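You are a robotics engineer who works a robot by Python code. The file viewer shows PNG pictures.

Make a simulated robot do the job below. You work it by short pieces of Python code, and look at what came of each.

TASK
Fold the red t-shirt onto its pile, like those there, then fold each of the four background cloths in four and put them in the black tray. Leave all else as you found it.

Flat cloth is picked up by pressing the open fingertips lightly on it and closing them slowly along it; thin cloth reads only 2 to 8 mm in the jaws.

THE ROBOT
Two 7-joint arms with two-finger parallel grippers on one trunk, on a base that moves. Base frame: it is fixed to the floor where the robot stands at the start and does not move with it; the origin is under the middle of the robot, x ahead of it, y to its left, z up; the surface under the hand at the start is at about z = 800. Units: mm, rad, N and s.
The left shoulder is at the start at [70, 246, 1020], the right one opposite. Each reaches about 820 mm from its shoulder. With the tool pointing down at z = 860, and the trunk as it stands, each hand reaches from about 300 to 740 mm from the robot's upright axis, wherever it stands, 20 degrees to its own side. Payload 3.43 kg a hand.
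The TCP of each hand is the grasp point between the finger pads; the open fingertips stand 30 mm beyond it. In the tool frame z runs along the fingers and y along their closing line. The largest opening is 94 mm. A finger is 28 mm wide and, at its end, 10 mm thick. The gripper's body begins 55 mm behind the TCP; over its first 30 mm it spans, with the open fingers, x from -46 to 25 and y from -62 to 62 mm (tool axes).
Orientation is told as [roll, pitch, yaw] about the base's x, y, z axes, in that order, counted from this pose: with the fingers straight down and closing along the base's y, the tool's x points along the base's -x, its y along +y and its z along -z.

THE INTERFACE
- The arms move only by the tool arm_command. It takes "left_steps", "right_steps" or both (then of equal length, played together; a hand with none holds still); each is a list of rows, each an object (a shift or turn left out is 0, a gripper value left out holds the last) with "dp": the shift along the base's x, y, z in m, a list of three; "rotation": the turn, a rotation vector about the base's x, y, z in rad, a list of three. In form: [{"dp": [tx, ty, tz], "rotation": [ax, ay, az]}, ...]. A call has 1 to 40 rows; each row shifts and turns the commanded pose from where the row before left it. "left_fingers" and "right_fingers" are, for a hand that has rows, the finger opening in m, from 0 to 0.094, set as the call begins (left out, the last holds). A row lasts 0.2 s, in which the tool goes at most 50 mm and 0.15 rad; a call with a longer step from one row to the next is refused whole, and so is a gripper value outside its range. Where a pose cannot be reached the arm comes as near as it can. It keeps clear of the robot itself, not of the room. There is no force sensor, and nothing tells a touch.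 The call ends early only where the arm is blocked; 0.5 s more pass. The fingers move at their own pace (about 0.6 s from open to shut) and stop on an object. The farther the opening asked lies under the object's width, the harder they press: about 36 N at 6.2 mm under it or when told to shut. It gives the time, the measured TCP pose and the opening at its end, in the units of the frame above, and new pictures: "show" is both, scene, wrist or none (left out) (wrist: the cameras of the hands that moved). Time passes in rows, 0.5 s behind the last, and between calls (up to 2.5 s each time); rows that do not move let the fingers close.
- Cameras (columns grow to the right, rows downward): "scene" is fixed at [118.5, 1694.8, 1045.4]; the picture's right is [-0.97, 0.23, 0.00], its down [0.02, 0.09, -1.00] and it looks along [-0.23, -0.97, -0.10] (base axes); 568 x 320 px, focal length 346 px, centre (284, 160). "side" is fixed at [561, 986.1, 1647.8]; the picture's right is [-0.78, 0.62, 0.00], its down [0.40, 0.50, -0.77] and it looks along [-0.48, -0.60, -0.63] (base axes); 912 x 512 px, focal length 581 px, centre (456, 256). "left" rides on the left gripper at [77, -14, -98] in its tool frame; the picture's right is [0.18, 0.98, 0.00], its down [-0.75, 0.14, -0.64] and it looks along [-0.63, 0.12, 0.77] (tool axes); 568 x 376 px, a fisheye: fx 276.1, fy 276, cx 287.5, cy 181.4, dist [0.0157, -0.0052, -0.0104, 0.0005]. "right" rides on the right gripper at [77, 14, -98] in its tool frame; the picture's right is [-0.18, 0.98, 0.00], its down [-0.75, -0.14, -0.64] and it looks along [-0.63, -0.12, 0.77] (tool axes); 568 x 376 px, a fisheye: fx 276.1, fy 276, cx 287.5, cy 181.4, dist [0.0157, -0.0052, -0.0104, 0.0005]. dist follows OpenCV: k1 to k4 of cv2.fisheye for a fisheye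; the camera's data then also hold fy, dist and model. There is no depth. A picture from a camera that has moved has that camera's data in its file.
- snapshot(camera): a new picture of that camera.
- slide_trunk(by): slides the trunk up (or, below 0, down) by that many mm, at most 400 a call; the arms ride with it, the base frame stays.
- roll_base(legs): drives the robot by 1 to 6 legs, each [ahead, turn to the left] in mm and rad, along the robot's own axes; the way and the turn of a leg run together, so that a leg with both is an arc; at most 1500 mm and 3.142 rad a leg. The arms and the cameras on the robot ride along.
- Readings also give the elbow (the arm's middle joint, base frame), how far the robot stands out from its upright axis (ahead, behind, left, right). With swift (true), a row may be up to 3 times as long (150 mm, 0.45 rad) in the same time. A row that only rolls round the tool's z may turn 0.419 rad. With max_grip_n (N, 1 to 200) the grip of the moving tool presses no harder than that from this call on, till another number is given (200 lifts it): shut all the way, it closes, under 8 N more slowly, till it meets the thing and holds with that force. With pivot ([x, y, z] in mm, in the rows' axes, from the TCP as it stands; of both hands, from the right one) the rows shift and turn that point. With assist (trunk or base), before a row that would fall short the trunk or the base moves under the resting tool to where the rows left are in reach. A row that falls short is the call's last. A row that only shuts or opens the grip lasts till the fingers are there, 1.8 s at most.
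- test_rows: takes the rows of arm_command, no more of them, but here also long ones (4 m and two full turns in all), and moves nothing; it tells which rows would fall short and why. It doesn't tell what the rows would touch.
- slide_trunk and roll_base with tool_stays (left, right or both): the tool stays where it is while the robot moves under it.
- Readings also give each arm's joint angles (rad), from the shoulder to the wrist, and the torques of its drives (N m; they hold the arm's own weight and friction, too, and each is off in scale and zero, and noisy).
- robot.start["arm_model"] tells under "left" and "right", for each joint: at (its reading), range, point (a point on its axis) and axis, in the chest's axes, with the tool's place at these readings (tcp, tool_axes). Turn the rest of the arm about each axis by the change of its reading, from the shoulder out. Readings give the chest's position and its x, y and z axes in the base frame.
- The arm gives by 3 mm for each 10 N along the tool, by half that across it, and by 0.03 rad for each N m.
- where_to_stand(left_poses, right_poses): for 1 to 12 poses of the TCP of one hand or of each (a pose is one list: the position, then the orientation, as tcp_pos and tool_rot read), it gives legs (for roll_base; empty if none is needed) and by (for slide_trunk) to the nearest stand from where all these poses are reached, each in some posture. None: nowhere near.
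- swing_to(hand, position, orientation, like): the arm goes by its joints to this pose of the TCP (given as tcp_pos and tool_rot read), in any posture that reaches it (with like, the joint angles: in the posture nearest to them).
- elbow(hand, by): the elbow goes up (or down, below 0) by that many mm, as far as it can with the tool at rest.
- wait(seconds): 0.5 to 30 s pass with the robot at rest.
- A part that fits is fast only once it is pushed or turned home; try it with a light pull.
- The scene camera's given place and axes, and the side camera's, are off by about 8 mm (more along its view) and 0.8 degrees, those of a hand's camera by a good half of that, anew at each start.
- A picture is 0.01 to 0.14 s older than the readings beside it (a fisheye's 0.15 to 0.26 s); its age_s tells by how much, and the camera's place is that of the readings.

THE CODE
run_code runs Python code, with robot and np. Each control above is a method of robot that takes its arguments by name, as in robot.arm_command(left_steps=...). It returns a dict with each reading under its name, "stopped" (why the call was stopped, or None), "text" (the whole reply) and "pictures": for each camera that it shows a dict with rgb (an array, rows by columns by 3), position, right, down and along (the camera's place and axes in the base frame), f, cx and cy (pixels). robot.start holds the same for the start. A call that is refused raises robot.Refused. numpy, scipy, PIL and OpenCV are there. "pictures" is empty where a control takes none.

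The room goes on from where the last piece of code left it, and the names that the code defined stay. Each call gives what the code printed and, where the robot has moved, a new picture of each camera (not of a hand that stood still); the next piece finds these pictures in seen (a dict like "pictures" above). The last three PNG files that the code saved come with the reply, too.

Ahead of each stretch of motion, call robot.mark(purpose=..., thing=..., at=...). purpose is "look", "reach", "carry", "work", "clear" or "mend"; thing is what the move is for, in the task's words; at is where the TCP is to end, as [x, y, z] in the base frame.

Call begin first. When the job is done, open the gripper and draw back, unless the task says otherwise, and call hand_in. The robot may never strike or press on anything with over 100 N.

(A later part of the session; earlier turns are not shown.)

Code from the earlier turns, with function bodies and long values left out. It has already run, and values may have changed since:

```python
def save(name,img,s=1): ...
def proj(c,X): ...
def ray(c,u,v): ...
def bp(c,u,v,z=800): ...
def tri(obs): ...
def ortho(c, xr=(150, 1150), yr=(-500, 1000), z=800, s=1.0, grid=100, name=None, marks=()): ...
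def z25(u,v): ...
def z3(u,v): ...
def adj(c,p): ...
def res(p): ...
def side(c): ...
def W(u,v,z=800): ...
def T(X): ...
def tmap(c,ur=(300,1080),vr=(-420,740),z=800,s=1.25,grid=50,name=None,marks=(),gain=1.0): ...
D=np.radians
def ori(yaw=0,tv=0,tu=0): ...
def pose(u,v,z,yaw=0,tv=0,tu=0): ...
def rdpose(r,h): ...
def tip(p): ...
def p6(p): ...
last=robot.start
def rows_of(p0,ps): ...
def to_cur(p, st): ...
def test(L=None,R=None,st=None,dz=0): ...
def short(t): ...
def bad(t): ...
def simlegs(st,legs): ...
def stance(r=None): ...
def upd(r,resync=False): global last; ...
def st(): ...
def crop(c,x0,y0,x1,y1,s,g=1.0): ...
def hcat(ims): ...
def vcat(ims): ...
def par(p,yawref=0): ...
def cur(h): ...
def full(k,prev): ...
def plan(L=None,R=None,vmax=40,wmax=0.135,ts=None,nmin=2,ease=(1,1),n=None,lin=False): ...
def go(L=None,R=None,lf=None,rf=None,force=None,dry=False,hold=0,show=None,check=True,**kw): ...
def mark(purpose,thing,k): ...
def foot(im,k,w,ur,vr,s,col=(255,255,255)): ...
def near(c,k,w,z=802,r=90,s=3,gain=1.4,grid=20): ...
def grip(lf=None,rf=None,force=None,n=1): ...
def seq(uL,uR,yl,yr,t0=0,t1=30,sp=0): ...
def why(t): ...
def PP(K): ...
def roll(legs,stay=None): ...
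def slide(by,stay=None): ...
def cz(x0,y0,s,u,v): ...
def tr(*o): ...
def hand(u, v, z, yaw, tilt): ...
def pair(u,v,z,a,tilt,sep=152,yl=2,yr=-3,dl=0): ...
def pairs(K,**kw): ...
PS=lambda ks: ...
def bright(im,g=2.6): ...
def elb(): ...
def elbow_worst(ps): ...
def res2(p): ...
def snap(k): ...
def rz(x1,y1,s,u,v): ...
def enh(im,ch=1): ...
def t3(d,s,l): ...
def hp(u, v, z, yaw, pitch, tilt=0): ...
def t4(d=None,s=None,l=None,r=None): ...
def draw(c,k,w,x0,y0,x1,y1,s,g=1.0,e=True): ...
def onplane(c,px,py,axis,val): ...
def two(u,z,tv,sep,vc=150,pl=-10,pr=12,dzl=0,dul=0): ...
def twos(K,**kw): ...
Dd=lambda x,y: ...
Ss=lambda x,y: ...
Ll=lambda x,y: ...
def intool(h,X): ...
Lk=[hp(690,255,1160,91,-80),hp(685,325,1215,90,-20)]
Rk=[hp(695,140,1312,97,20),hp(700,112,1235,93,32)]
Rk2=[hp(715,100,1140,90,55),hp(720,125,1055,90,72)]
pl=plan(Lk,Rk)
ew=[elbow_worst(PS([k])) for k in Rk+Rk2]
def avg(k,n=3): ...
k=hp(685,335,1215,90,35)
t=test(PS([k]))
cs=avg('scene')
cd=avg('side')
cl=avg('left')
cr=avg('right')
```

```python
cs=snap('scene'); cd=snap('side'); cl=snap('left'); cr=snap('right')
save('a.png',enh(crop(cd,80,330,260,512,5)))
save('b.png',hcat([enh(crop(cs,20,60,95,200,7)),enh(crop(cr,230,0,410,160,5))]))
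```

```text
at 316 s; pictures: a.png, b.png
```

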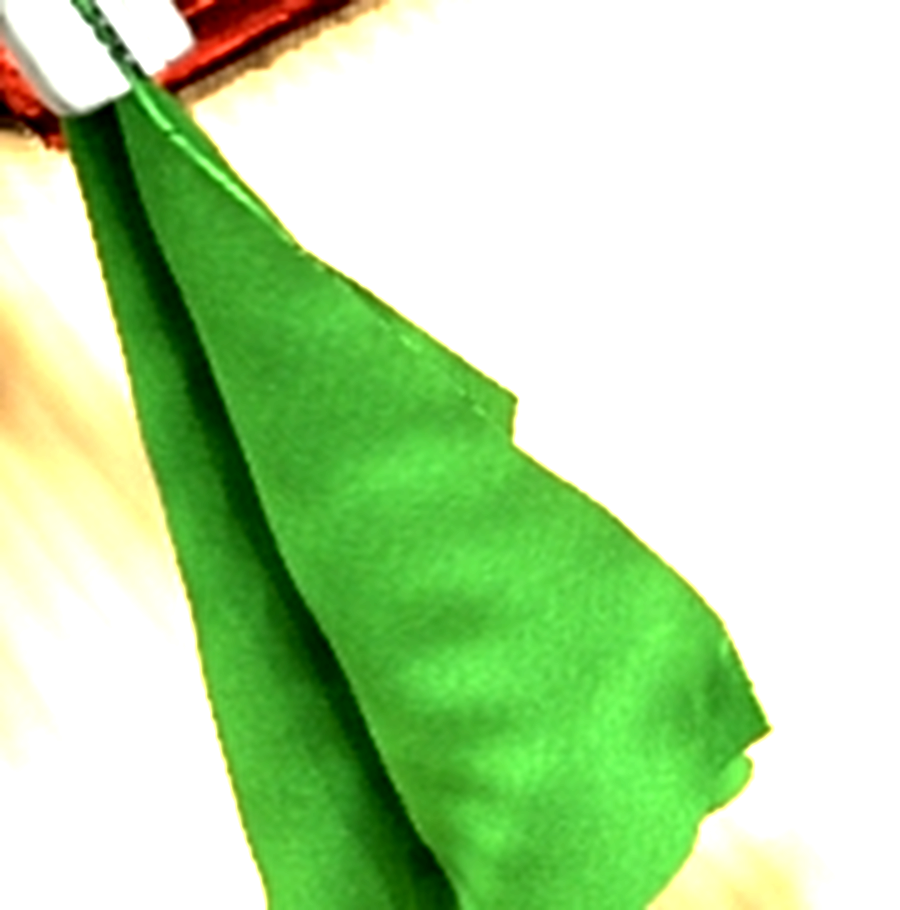

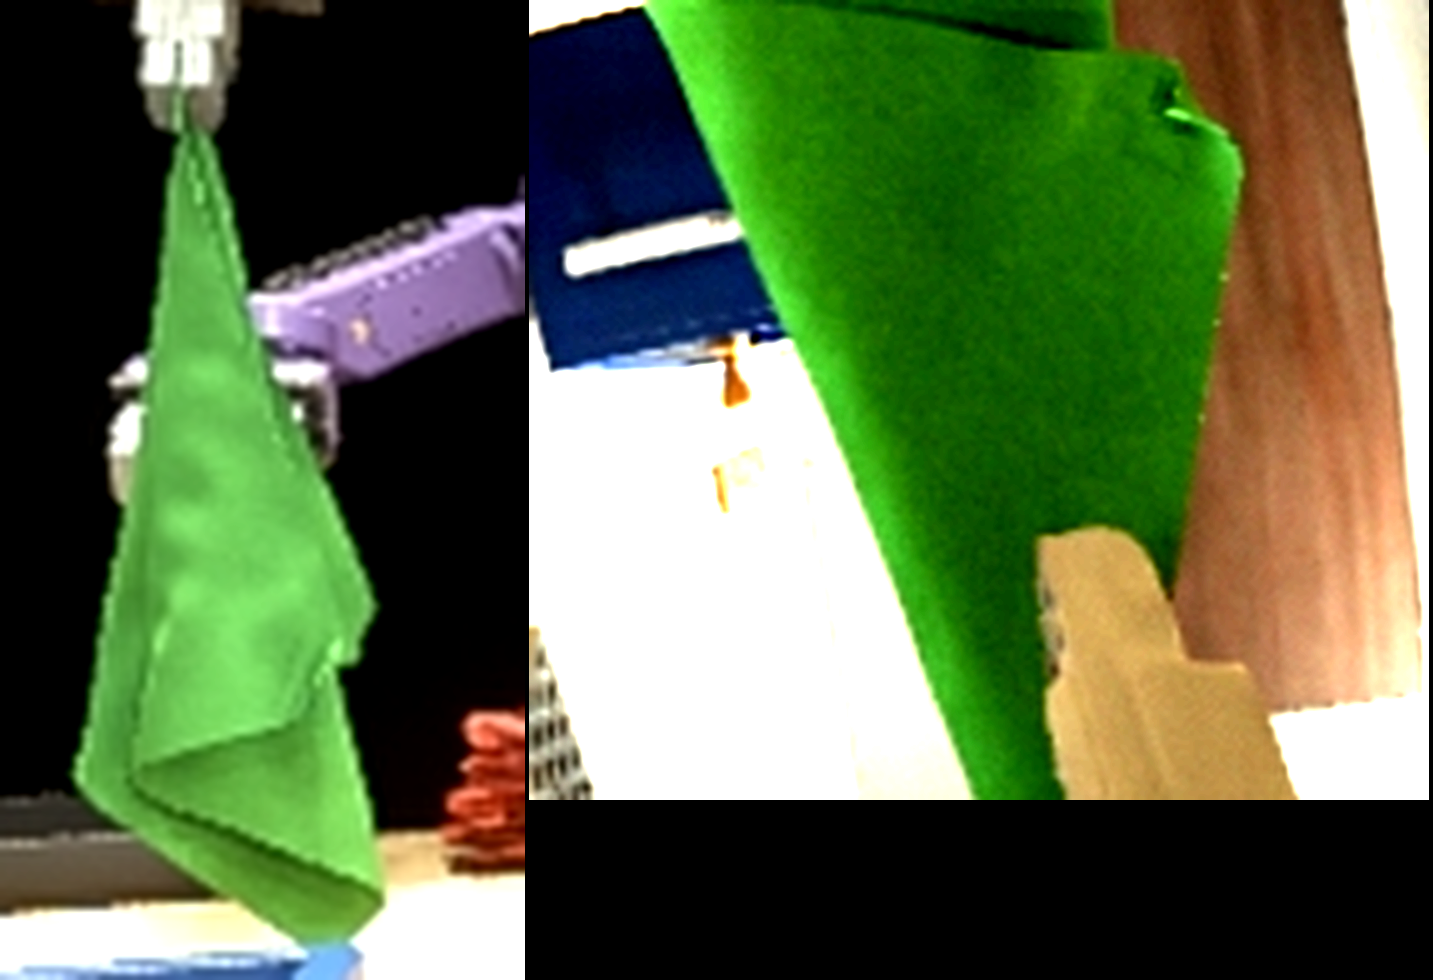

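```python
cs0=cs; cr0=cr
cs=snap('scene'); cd=snap('side'); cr=snap('right'); cs1=snap('scene')
save('a.png',enh(crop(cd,80,330,260,512,5)))
save('b.png',hcat([enh(crop(cs,20,60,95,200,7)),enh(crop(cs1,20,60,95,200,7)),enh(crop(cr,310,0,410,160,5))]))
```

```text
at 319 s; pictures: a.png, b.png
```

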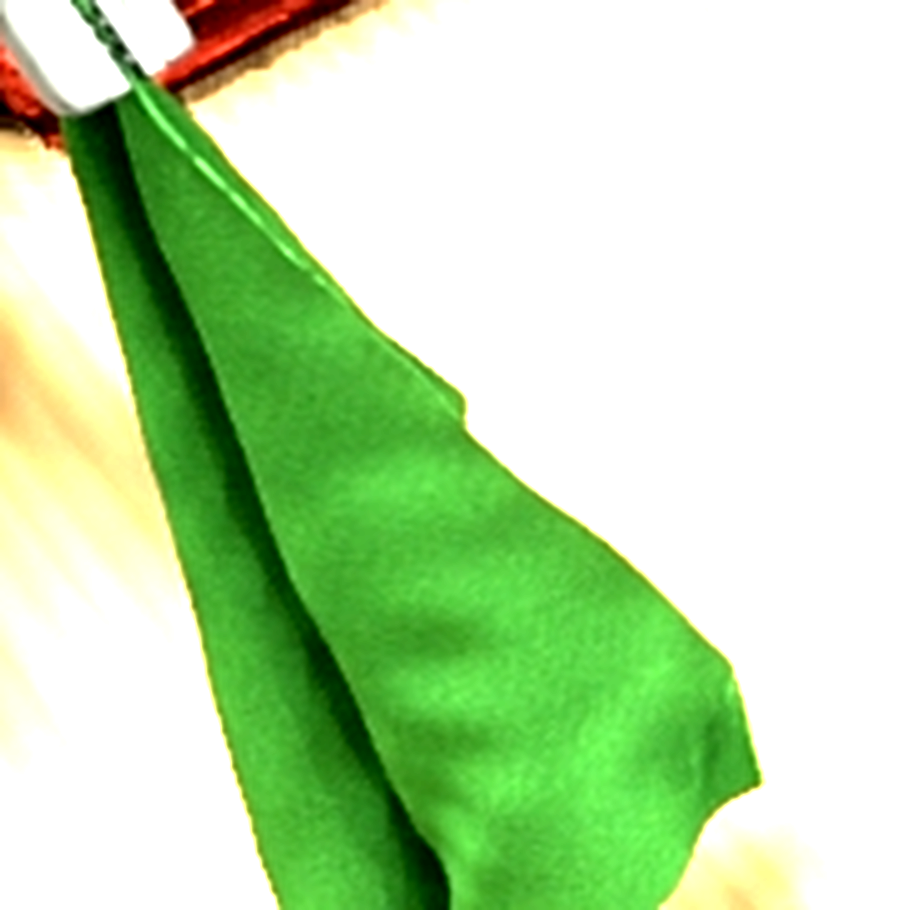

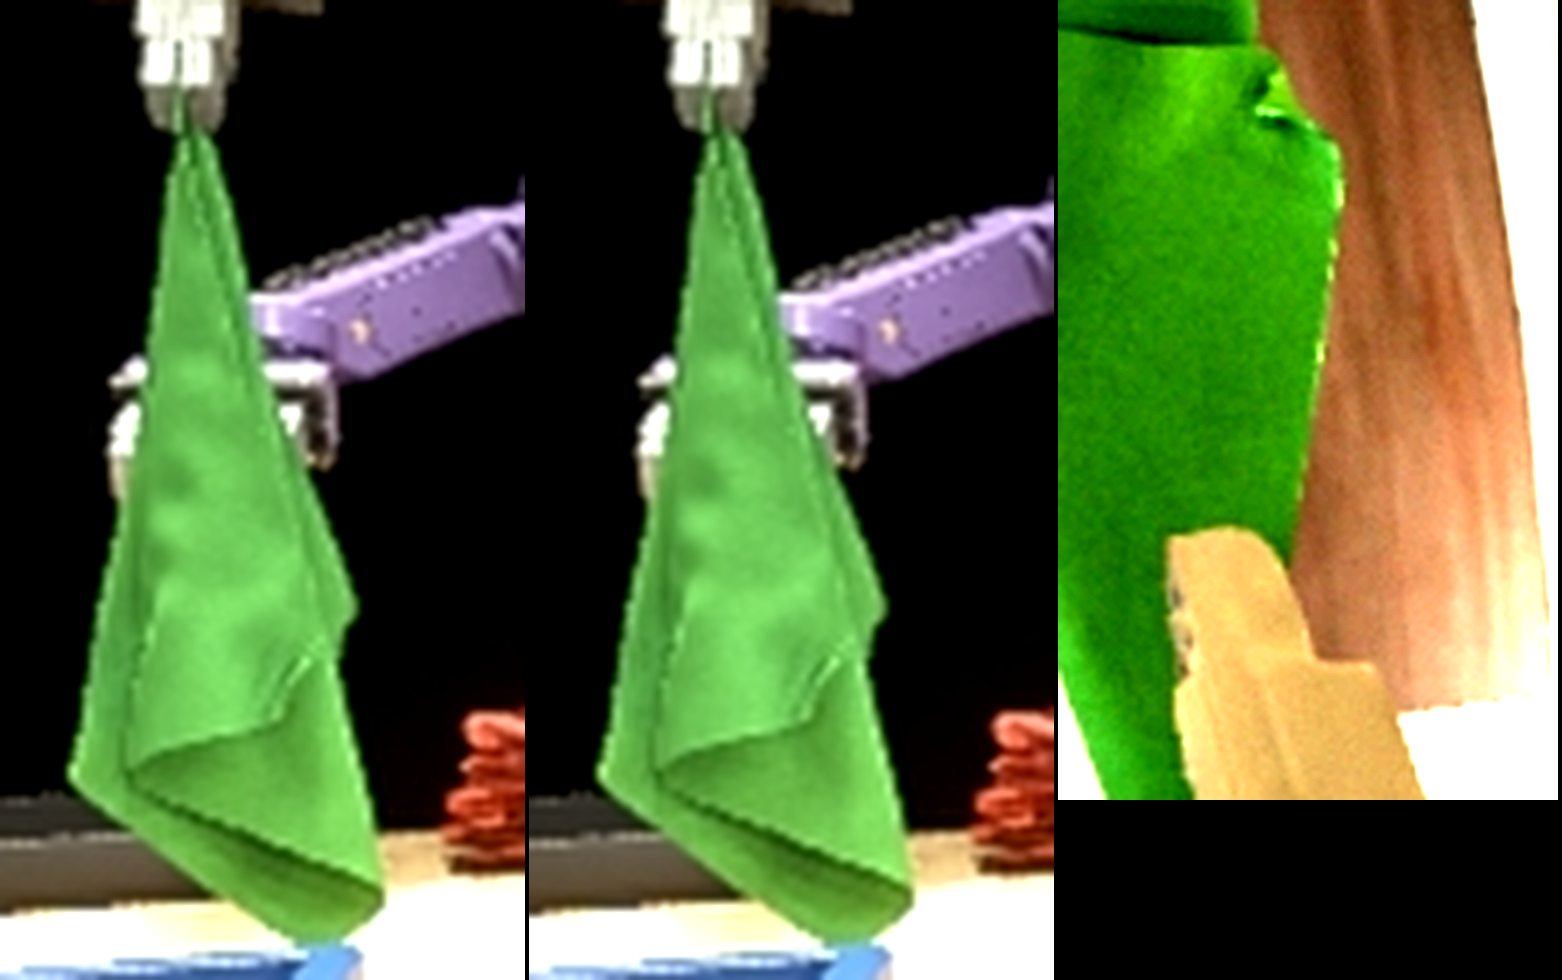

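```python
Dd=lambda x,y:(cd,cz(80,330,5,x,y)); Ss=lambda x,y:(cs,cz(20,60,7,x,y)); Rr=lambda x,y:(cr,cz(310,0,5,x-1058,y))
P1,e=tr(Dd(465,402),Ss(357,605),Rr(1340,160)); print(P1,e)
for v in(255,270,285,300,315): print(v,'tip',onplane(cr,*Rr(1260,113)[1],1,v),'hem',onplane(cr,*Rr(1270,50)[1],1,v),'hem2',onplane(cr,*Rr(1060,42)[1],1,v))
print('fold',tr(Ss(70,775),(cd,cz(80,330,5,330,1050))))
print('B corner',tr(Dd(760,782),Ss(292,662)))
save('a.png',crop(cr,240,0,400,100,7,1.3))
```

```text
[637.8 252.3 990. ] [0.4 1.5 1.1]
255 tip [651.7 255.  977.7] hem [647.4 255.  965. ] hem2 [687.2 255.  958.2]
270 tip [648.9 270.  975.2] hem [644.3 270.  961.8] hem2 [686.3 270.  954.6]
285 tip [646.  285.  972.7] hem [641.2 285.  958.6] hem2 [685.4 285.  951. ]
300 tip [643.1 300.  970.2] hem [638.1 300.  955.4] hem2 [684.4 300.  947.5]
315 tip [640.2 315.  967.7] hem [635.  315.  952.3] hem2 [683.5 315.  943.9]
fold (array([743.9, 336.6, 922.4]), array([5.1, 5.1]))
B corner (array([648.7, 394.3, 972.6]), array([1.7, 1.7]))
at 319 s; pictures: a.png
```

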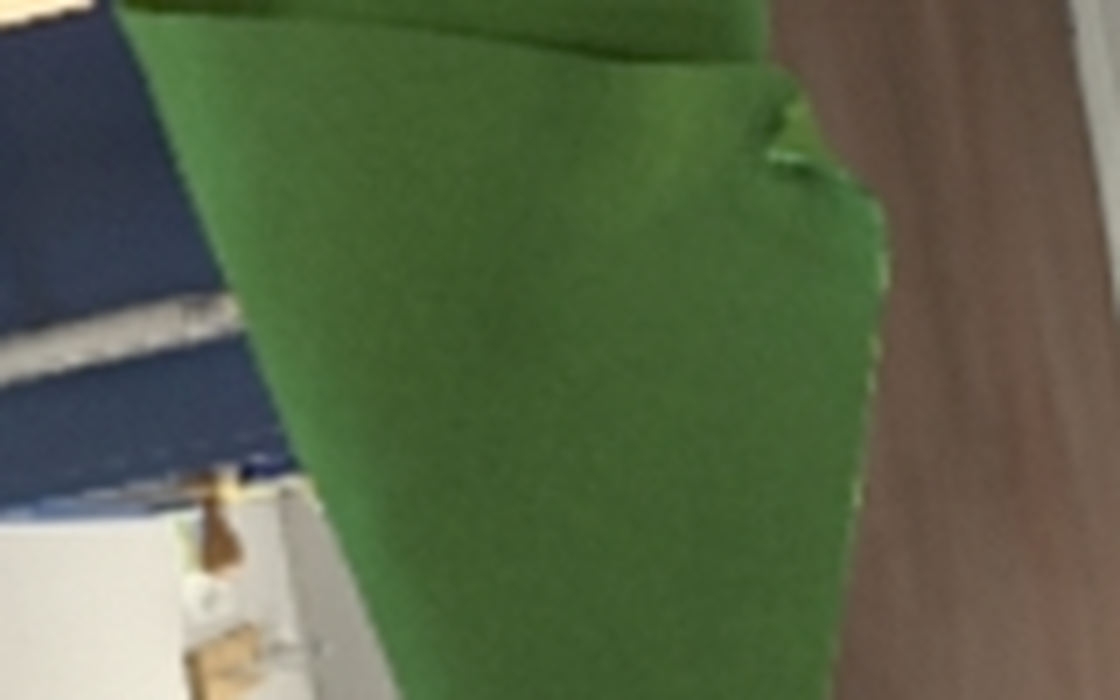

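```python
kR=hp(657,270,976,58,78); d=np.array([np.cos(D(58)),np.sin(D(58))])
Rk=[hp(650,160,1010,70,76),hp(657-55*d[0],270-55*d[1],986,58,78),kR]
t=test(None,PS(Rk)); ew=[elbow_worst(PS([k])) for k in Rk]; print(t,ew)
if 'fall short' not in t and min(ew)>-366:
    mark('reach','green background cloth',kR)
    go(None,Rk,vmax=36); st(); elb()
    cs=snap('scene'); cd=snap('side'); cr=snap('right')
    save('a.png',hcat([enh(crop(cd,80,330,260,512,3.5)),enh(crop(cs,20,100,120,200,7))]))
    save('b.png',crop(cr,170,0,420,230,4,1.5))
```

```text
every row is in reach [-356, -294, -247]
left tip [ 683.7  335.5 1216.9] cmd [ 685.  335. 1215.] rot err 0.006 grip 1.8 q [ 2.38  0.38  1.19  1.75  0.95  2.57 -1.6 ]
right tip [656.5 270.9 976.6] cmd [657. 270. 976.] rot err 0.003 grip 50.4 q [ 0.58  0.68  1.74  2.23 -0.62  0.72 -2.17]
stance [271.5  131.25   0.12] chest z 1227.4 stopped None t 321.1
elbows [ 501.  489. 1420.] [ 524. -249. 1024.]
at 321 s; pictures: scene, right, side, a.png, b.png
```

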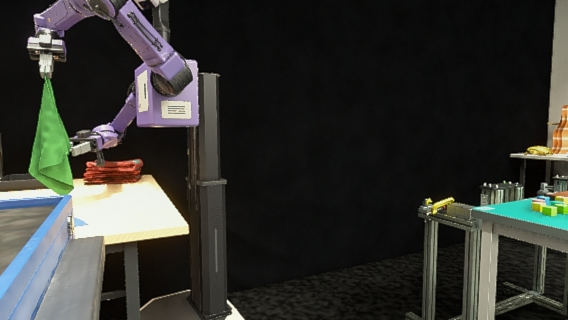

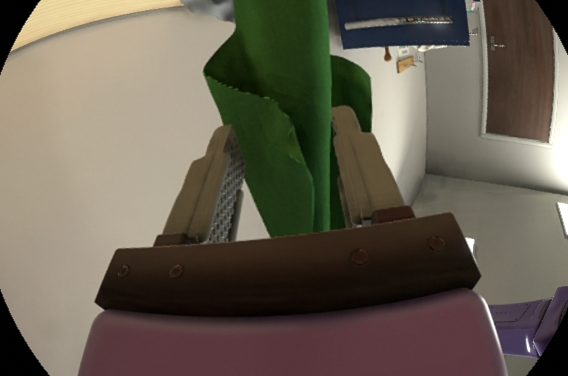

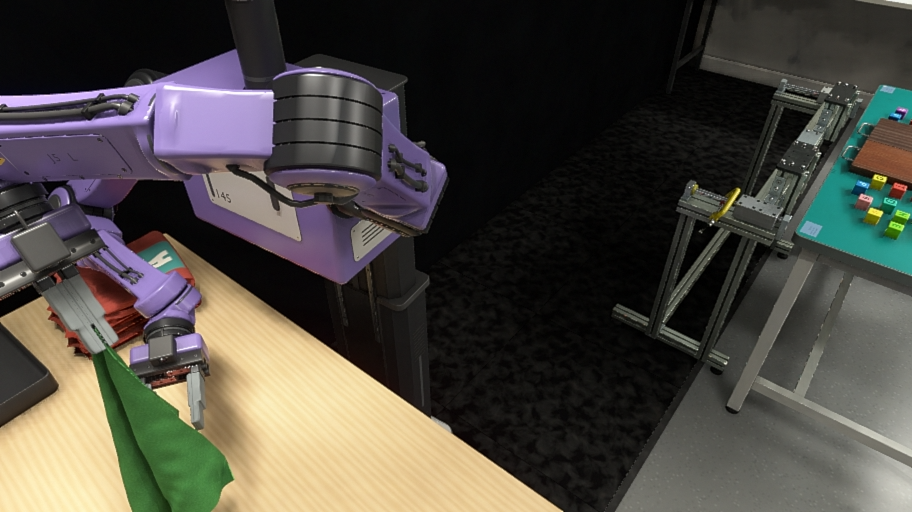

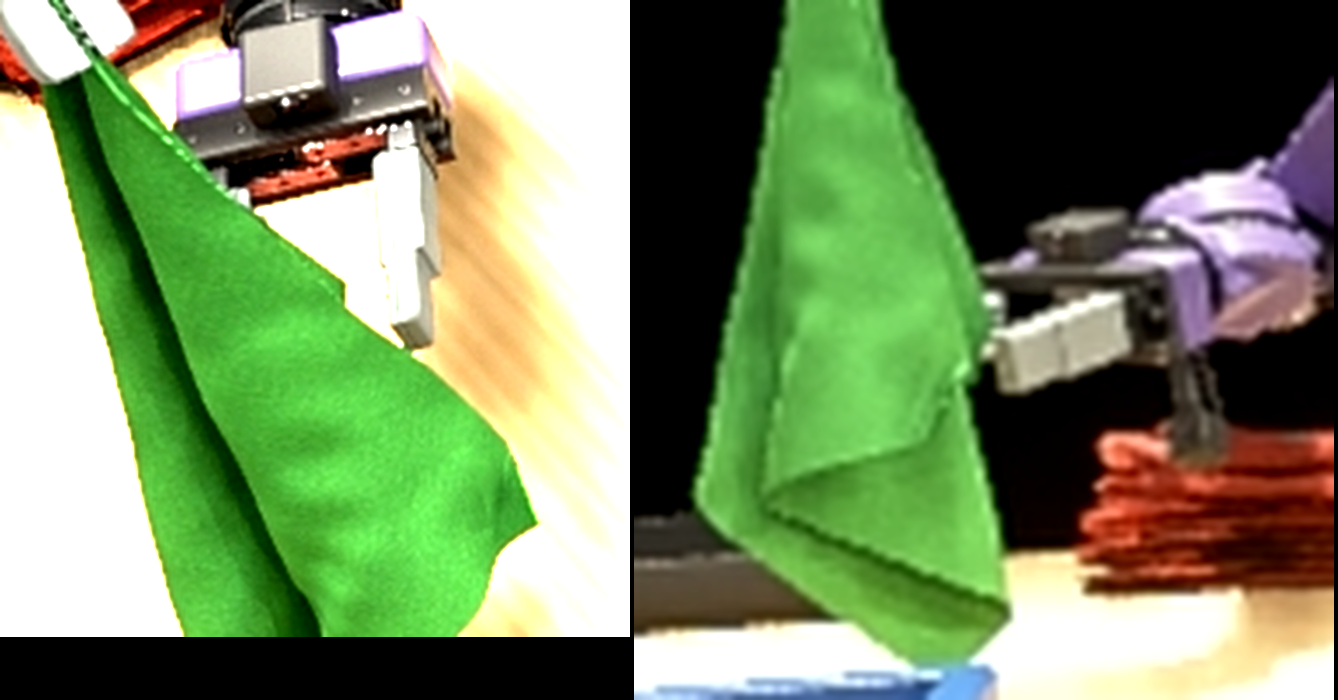

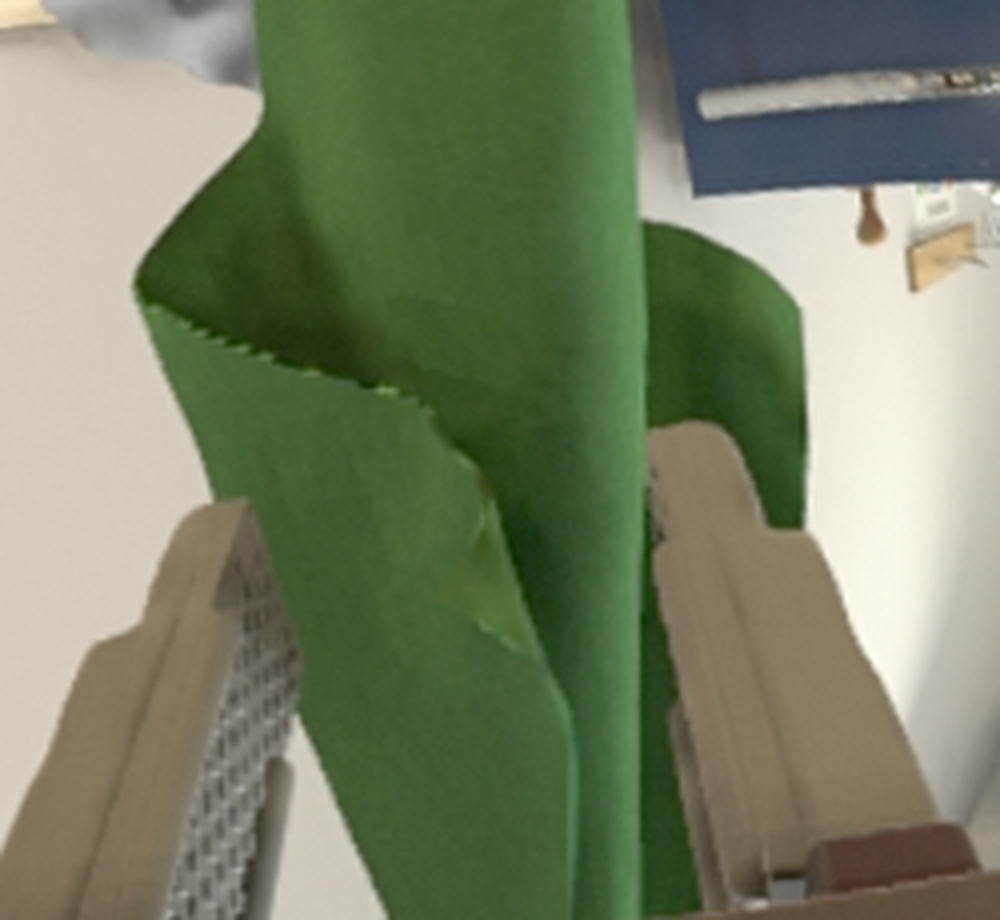

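```python
for nm,a,b in(('tip',(636,115),(440,595)),('P1',(711,160),(570,715)),('hem',(651,62),(475,465))):
    X,e=tr((cr0,cz(230,0,5,*a)),(cr,cz(170,0,4,*b))); print(nm,X,e,intool('right',X))
X,e=tr((cd,cz(80,330,3.5,343,285)),(cr,cz(170,0,4,570,715))); print(X,e,intool('right',X))
```

```text
tip [647.1 254.2 976. ] [3.4 3.4] [ 4.6 -0.9 11.4]
P1 [632.8 254.4 988.4] [1.1 1.1] [-6.  11.3  1.6]
hem [641.5 259.3 962.9] [5. 5.] [17.1  6.5 15.5]
[635.  257.8 989. ] [0.6 0.6] [-7.4 11.2  5.4]
at 321 s; pictures: none, as the robot has not moved
```

```python
grip(None,0,40); print(last['right_grip_width'])
L3=[hp(740,335,1185,90,30),hp(820,292,1108,90,20)]
R3=[hp(720,140,1030,74,45),hp(820,27,1108,90,8)]
pl=plan(L3,R3); print([round(np.linalg.norm(a[:3]-b[:3])) for a,b in zip(pl['left'][2],pl['right'][2])])
t=test(PS(L3),PS(R3)); ew=elbow_worst(pl['right'][0]); print(t,ew)
if 'fall short' not in t and ew>-366 and last['right_grip_width']>1:
    mark('work','green background cloth',L3[-1])
    go(L3,R3,hold=2); st(); elb()
    cs=snap('scene'); cl=snap('left'); cr=snap('right')
    save('a.png',hcat([enh(crop(cs,0,80,70,205,7)),crop(cr,200,0,380,240,3.5,1.5),crop(cl,220,0,380,200,3.5,1.8)]))
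```

```text
1.6
[248, 247, 245, 244, 245, 248, 252, 255, 256, 257, 260, 263, 265]
every row is in reach -323
left tip [ 819.3  290.5 1111.5] cmd [ 820.  292. 1108.] rot err 0.004 grip 1.8 q [ 1.94  0.2   1.29  1.23  0.96  2.22 -1.54]
right tip [ 817.9   27.3 1107.8] cmd [ 820.   27. 1108.] rot err 0.004 grip 1.6 q [ 2.57  0.34  0.44  1.64 -0.08 -1.24 -0.68]
stance [271.5  131.25   0.12] chest z 1227.2 stopped None t 327.4
elbows [ 580.  448. 1321.] [ 550. -165. 1443.]
at 328 s; pictures: scene, right, left, side, a.png
```

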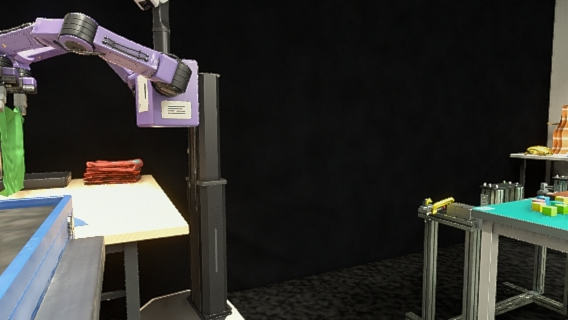

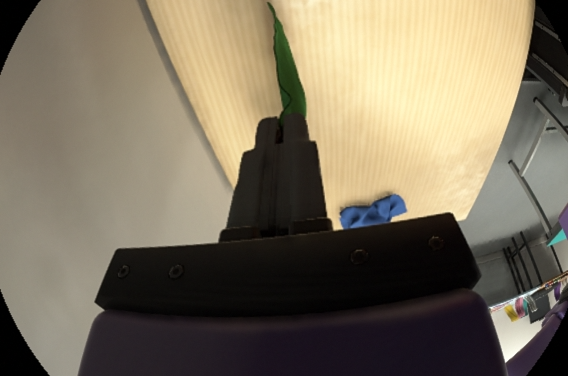

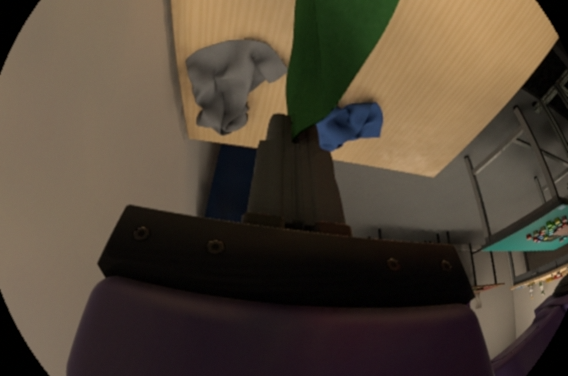

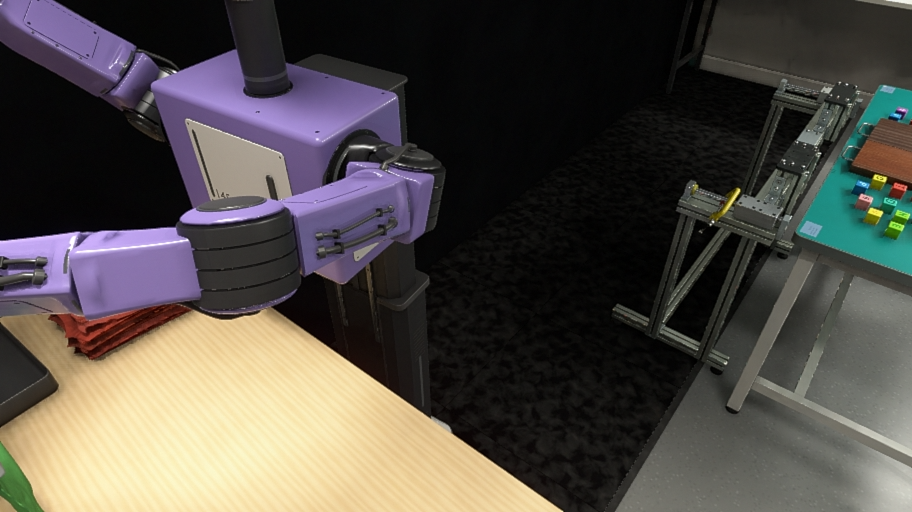

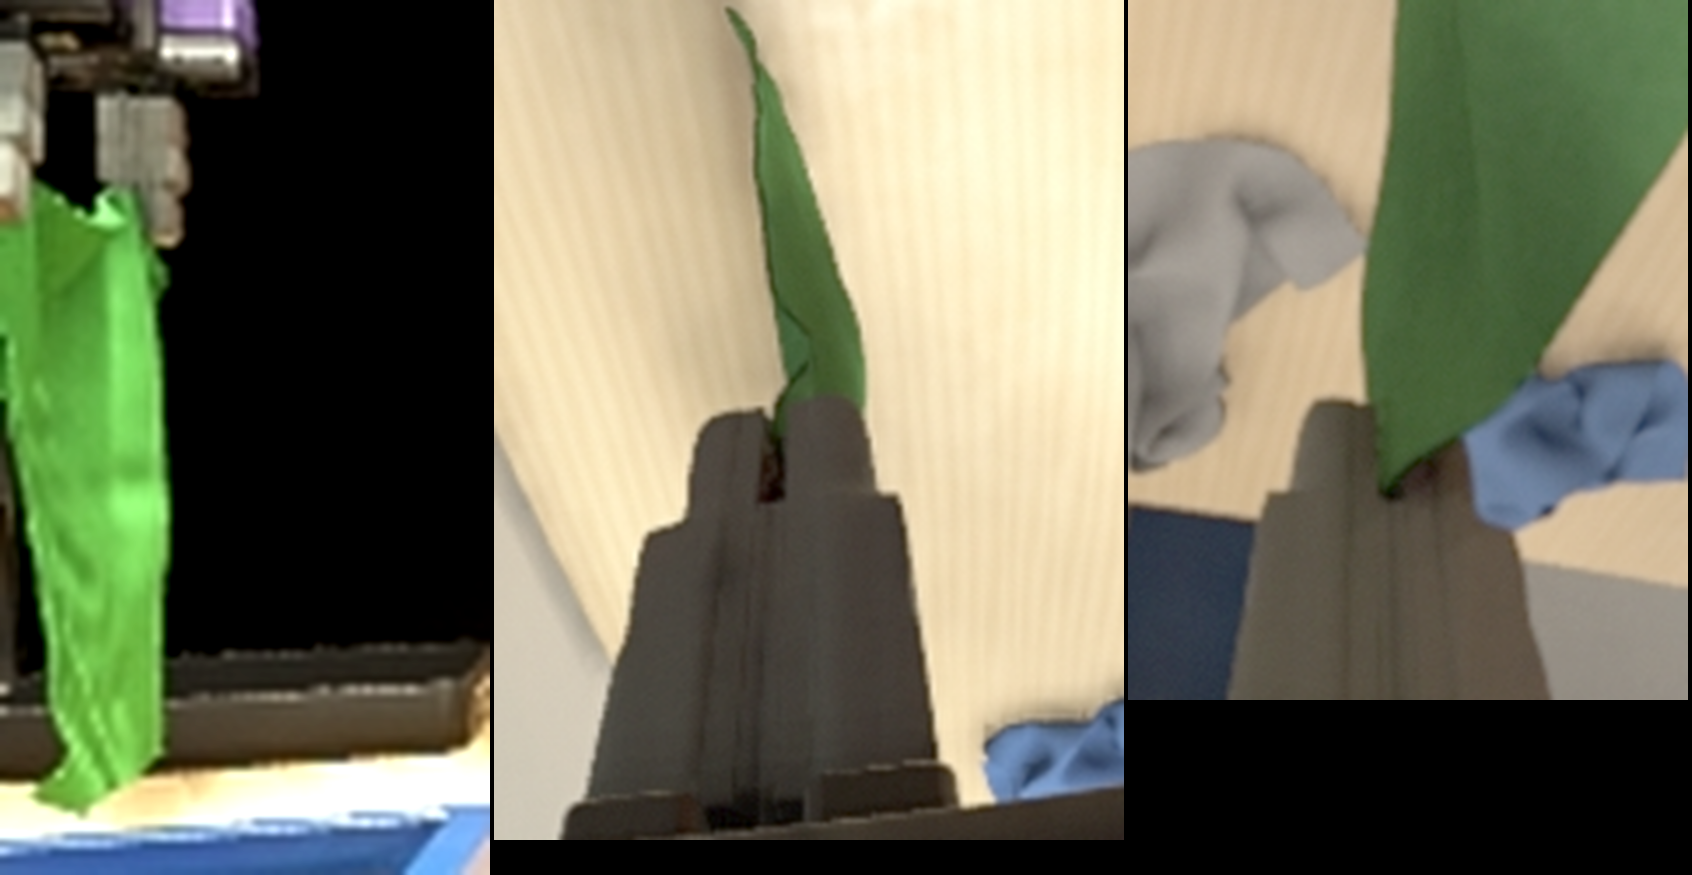

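```python
K=[(765,1072,3,280),(690,1035,8,283),(630,975,14,284),(592,925,20,284)]
L4,R4=twos(K,vc=160,pl=20,pr=8,dzl=-3)
L5,R5=twos([(630,912,26,288),(685,868,35,290),(745,817,42,292)],vc=160,pl=20,pr=8)
t=test(PS(L4+L5),PS(R4+R5)); ew=elbow_worst(PS(R4+R5)); print(t,ew)
if 'fall short' not in t and ew>-366:
    mark('work','green background cloth',L4[-1])
    go(L4,R4,vmax=30); st(); elb()
    cs=snap('scene'); cd=snap('side'); cl=snap('left'); cr=snap('right')
    save('a.png',hcat([tmap(cl,(520,850),(-60,360),801,1.6,50,gain=1.4),tmap(cr,(520,850),(-60,360),801,1.6,50,gain=1.2)]))
    save('b.png',hcat([crop(cd,0,300,300,512,3),crop(cs,10,130,130,230,6)]))
```

```text
left hand would fall short: row 7 (row 7: the arm is stretched; short by 16.0 mm and 0.017 rad; the last pose is in reach with the trunk moved by -50.0 mm; with assist the robot looks for a place from which the rows are in reach) -325
at 329 s; pictures: scene, side
```

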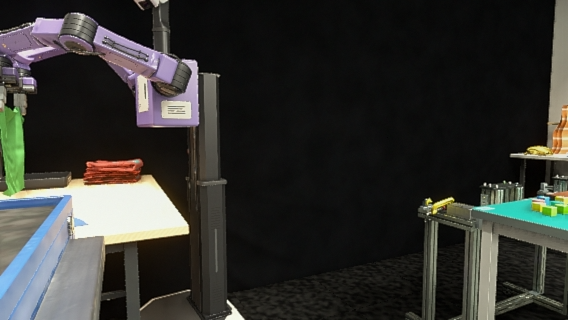

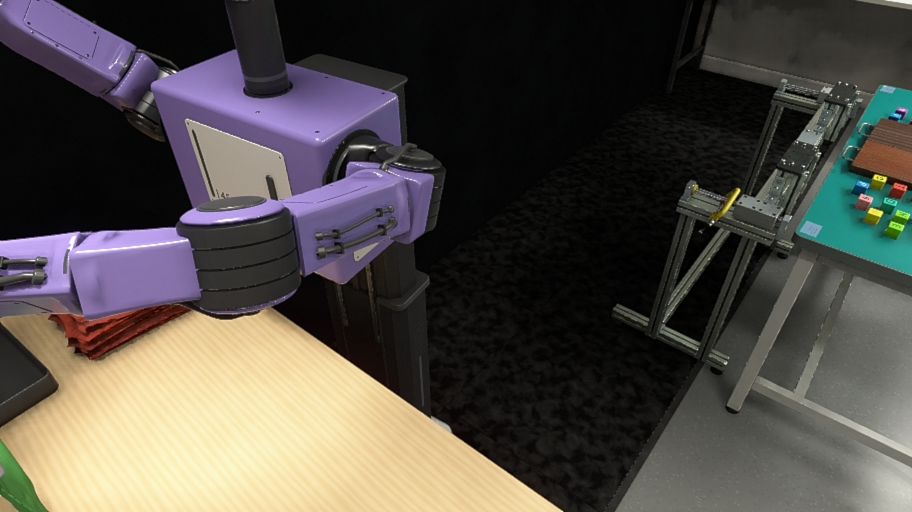

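```python
K=[(755,1072,3,280),(670,1035,10,283),(602,975,18,284),(562,925,25,284)]
L4,R4=twos(K,vc=165,pl=15,pr=8,dzl=-3)
L5,R5=twos([(600,912,28,288),(655,868,35,290),(715,817,41,292),(738,828,38,292),(750,862,26,292)],vc=165,pl=12,pr=8)
t=test(PS(L4+L5),PS(R4+R5)); ew=elbow_worst(PS(R4+R5)); print(t,ew)
if 'fall short' not in t and ew>-366:
    mark('work','green background cloth',L4[-1])
    go(L4,R4,vmax=30); st(); elb()
    cs=snap('scene'); cd=snap('side'); cl=snap('left'); cr=snap('right')
    save('a.png',hcat([tmap(cl,(520,850),(-60,360),801,1.6,50,gain=1.4),tmap(cr,(520,850),(-60,360),801,1.6,50,gain=1.2)]))
    save('b.png',hcat([crop(cd,0,300,300,512,3),crop(cs,10,130,130,230,6)]))
```

```text
every row is in reach -324
left tip [559.9 306.7 926. ] cmd [562. 307. 922.] rot err 0.003 grip 1.8 q [ 1.52  0.61  1.29  2.03  1.03  2.08 -1.03]
right tip [560.3  23.1 925.4] cmd [562.  23. 925.] rot err 0.009 grip 1.6 q [ 2.4   0.36  0.34  2.28 -0.24 -0.74 -0.7 ]
stance [271.5  131.25   0.12] chest z 1227.4 stopped None t 332.1
elbows [ 544.  555. 1203.] [ 583. -171. 1406.]
at 332 s; pictures: scene, right, left, side, a.png, b.png
```

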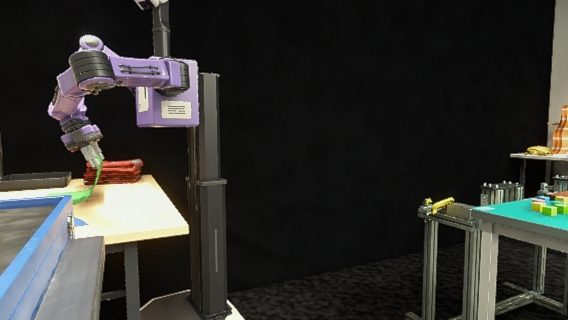

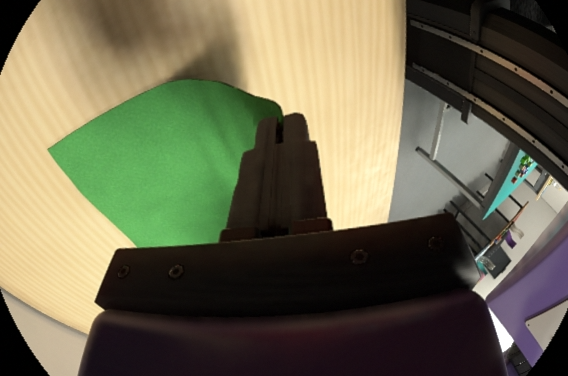

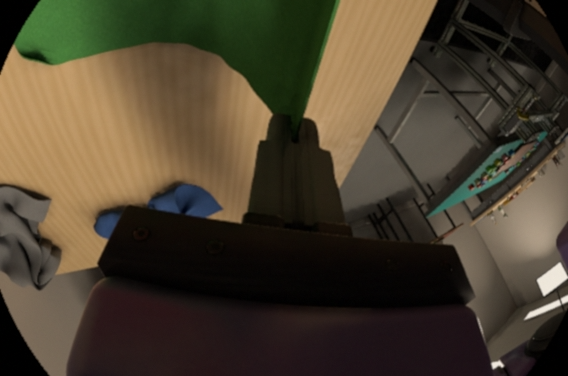

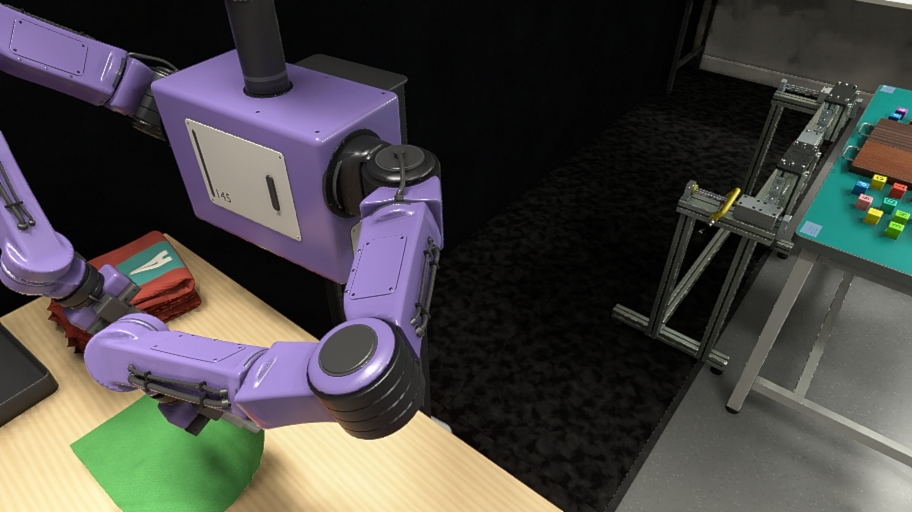

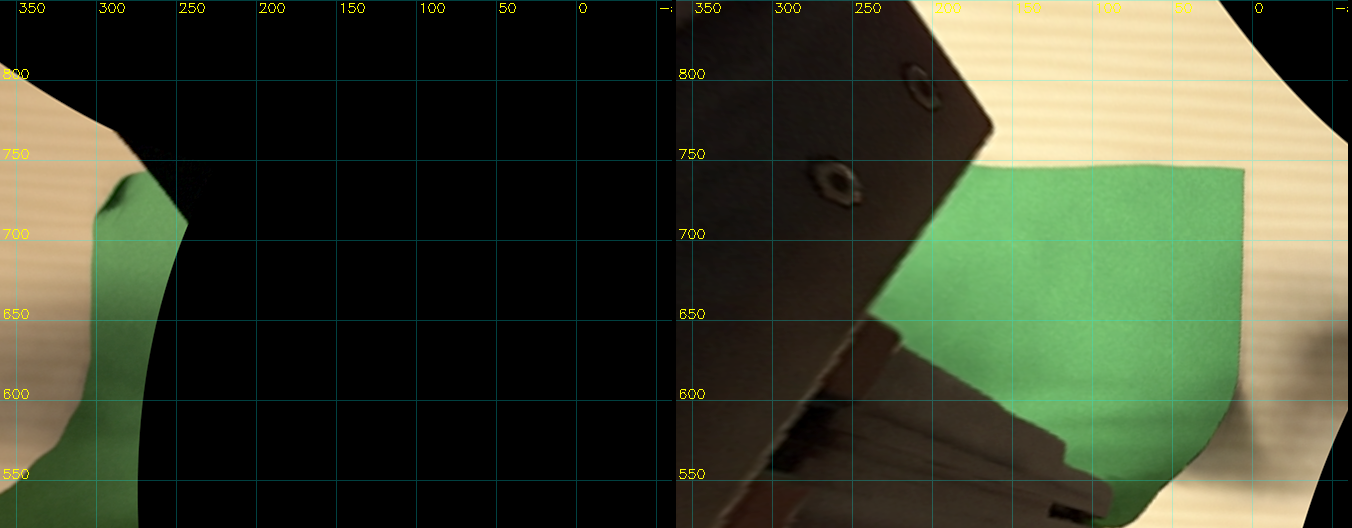

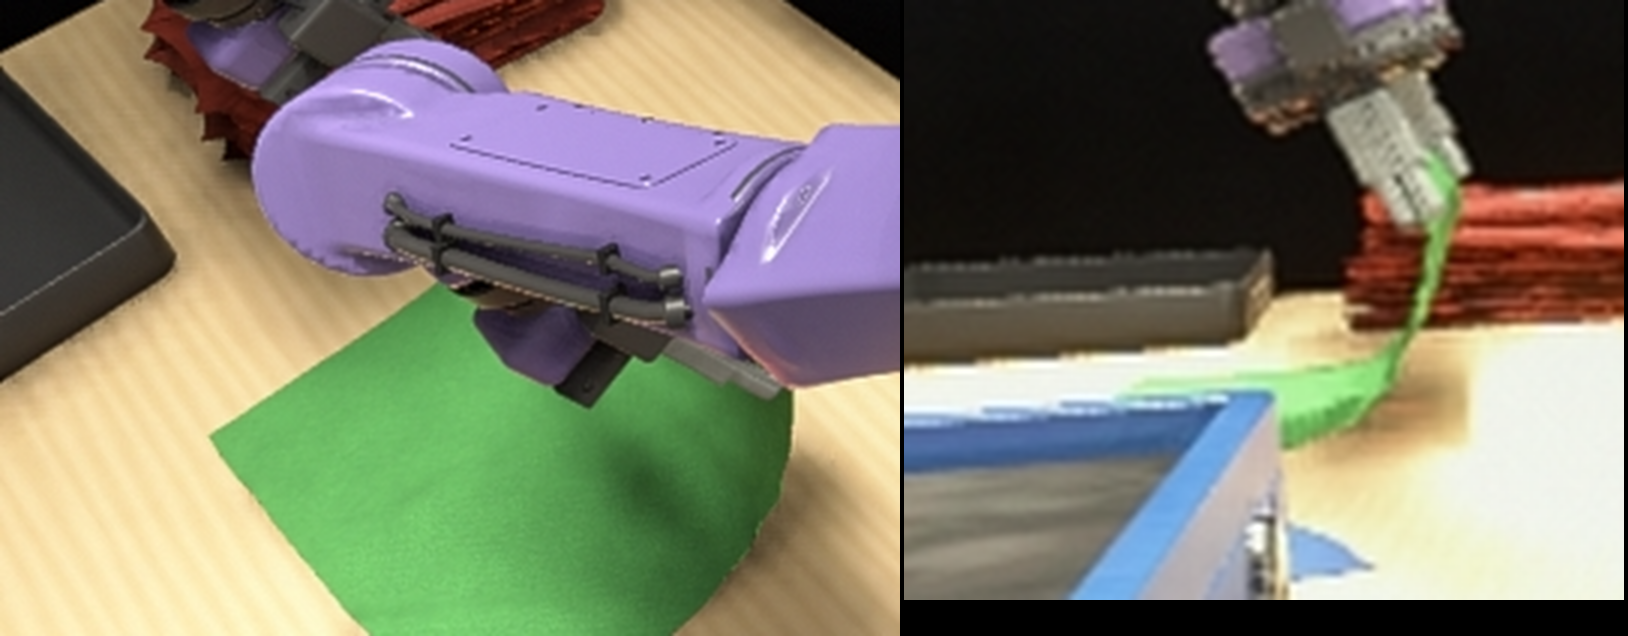

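```python
L5,R5=twos([(605,912,28,284),(662,868,35,285),(718,817,40,286)],vc=161,pl=12,pr=8)
t=test(PS(L5),PS(R5)); print(t)
mark('work','green background cloth',L5[-1])
go(L5,R5,vmax=28); st(); elb()
cs=snap('scene'); cd=snap('side'); cl=snap('left'); cr=snap('right')
save('a.png',hcat([tmap(cl,(540,850),(-60,360),803,1.6,50,gain=1.4),tmap(cr,(540,850),(-60,360),803,1.6,50,gain=1.2)]))
save('b.png',hcat([crop(cl,180,0,420,200,3,1.8),crop(cr,180,0,420,200,3,1.5)]))
```

```text
every row is in reach
left tip [715.3 303.2 819.7] cmd [718. 304. 817.] rot err 0.003 grip 1.8 q [ 1.32 -0.01  1.06  0.66  1.2   2.21 -1.91]
right tip [716.2  19.2 819.5] cmd [718.  18. 817.] rot err 0.007 grip 1.6 q [ 1.68  0.25  0.47  1.19  0.13 -1.48 -0.78]
stance [271.5  131.25   0.12] chest z 1227.4 stopped None t 334.6
elbows [ 586.  390. 1138.] [ 659. -129. 1226.]
at 335 s; pictures: scene, right, left, side, a.png, b.png
```

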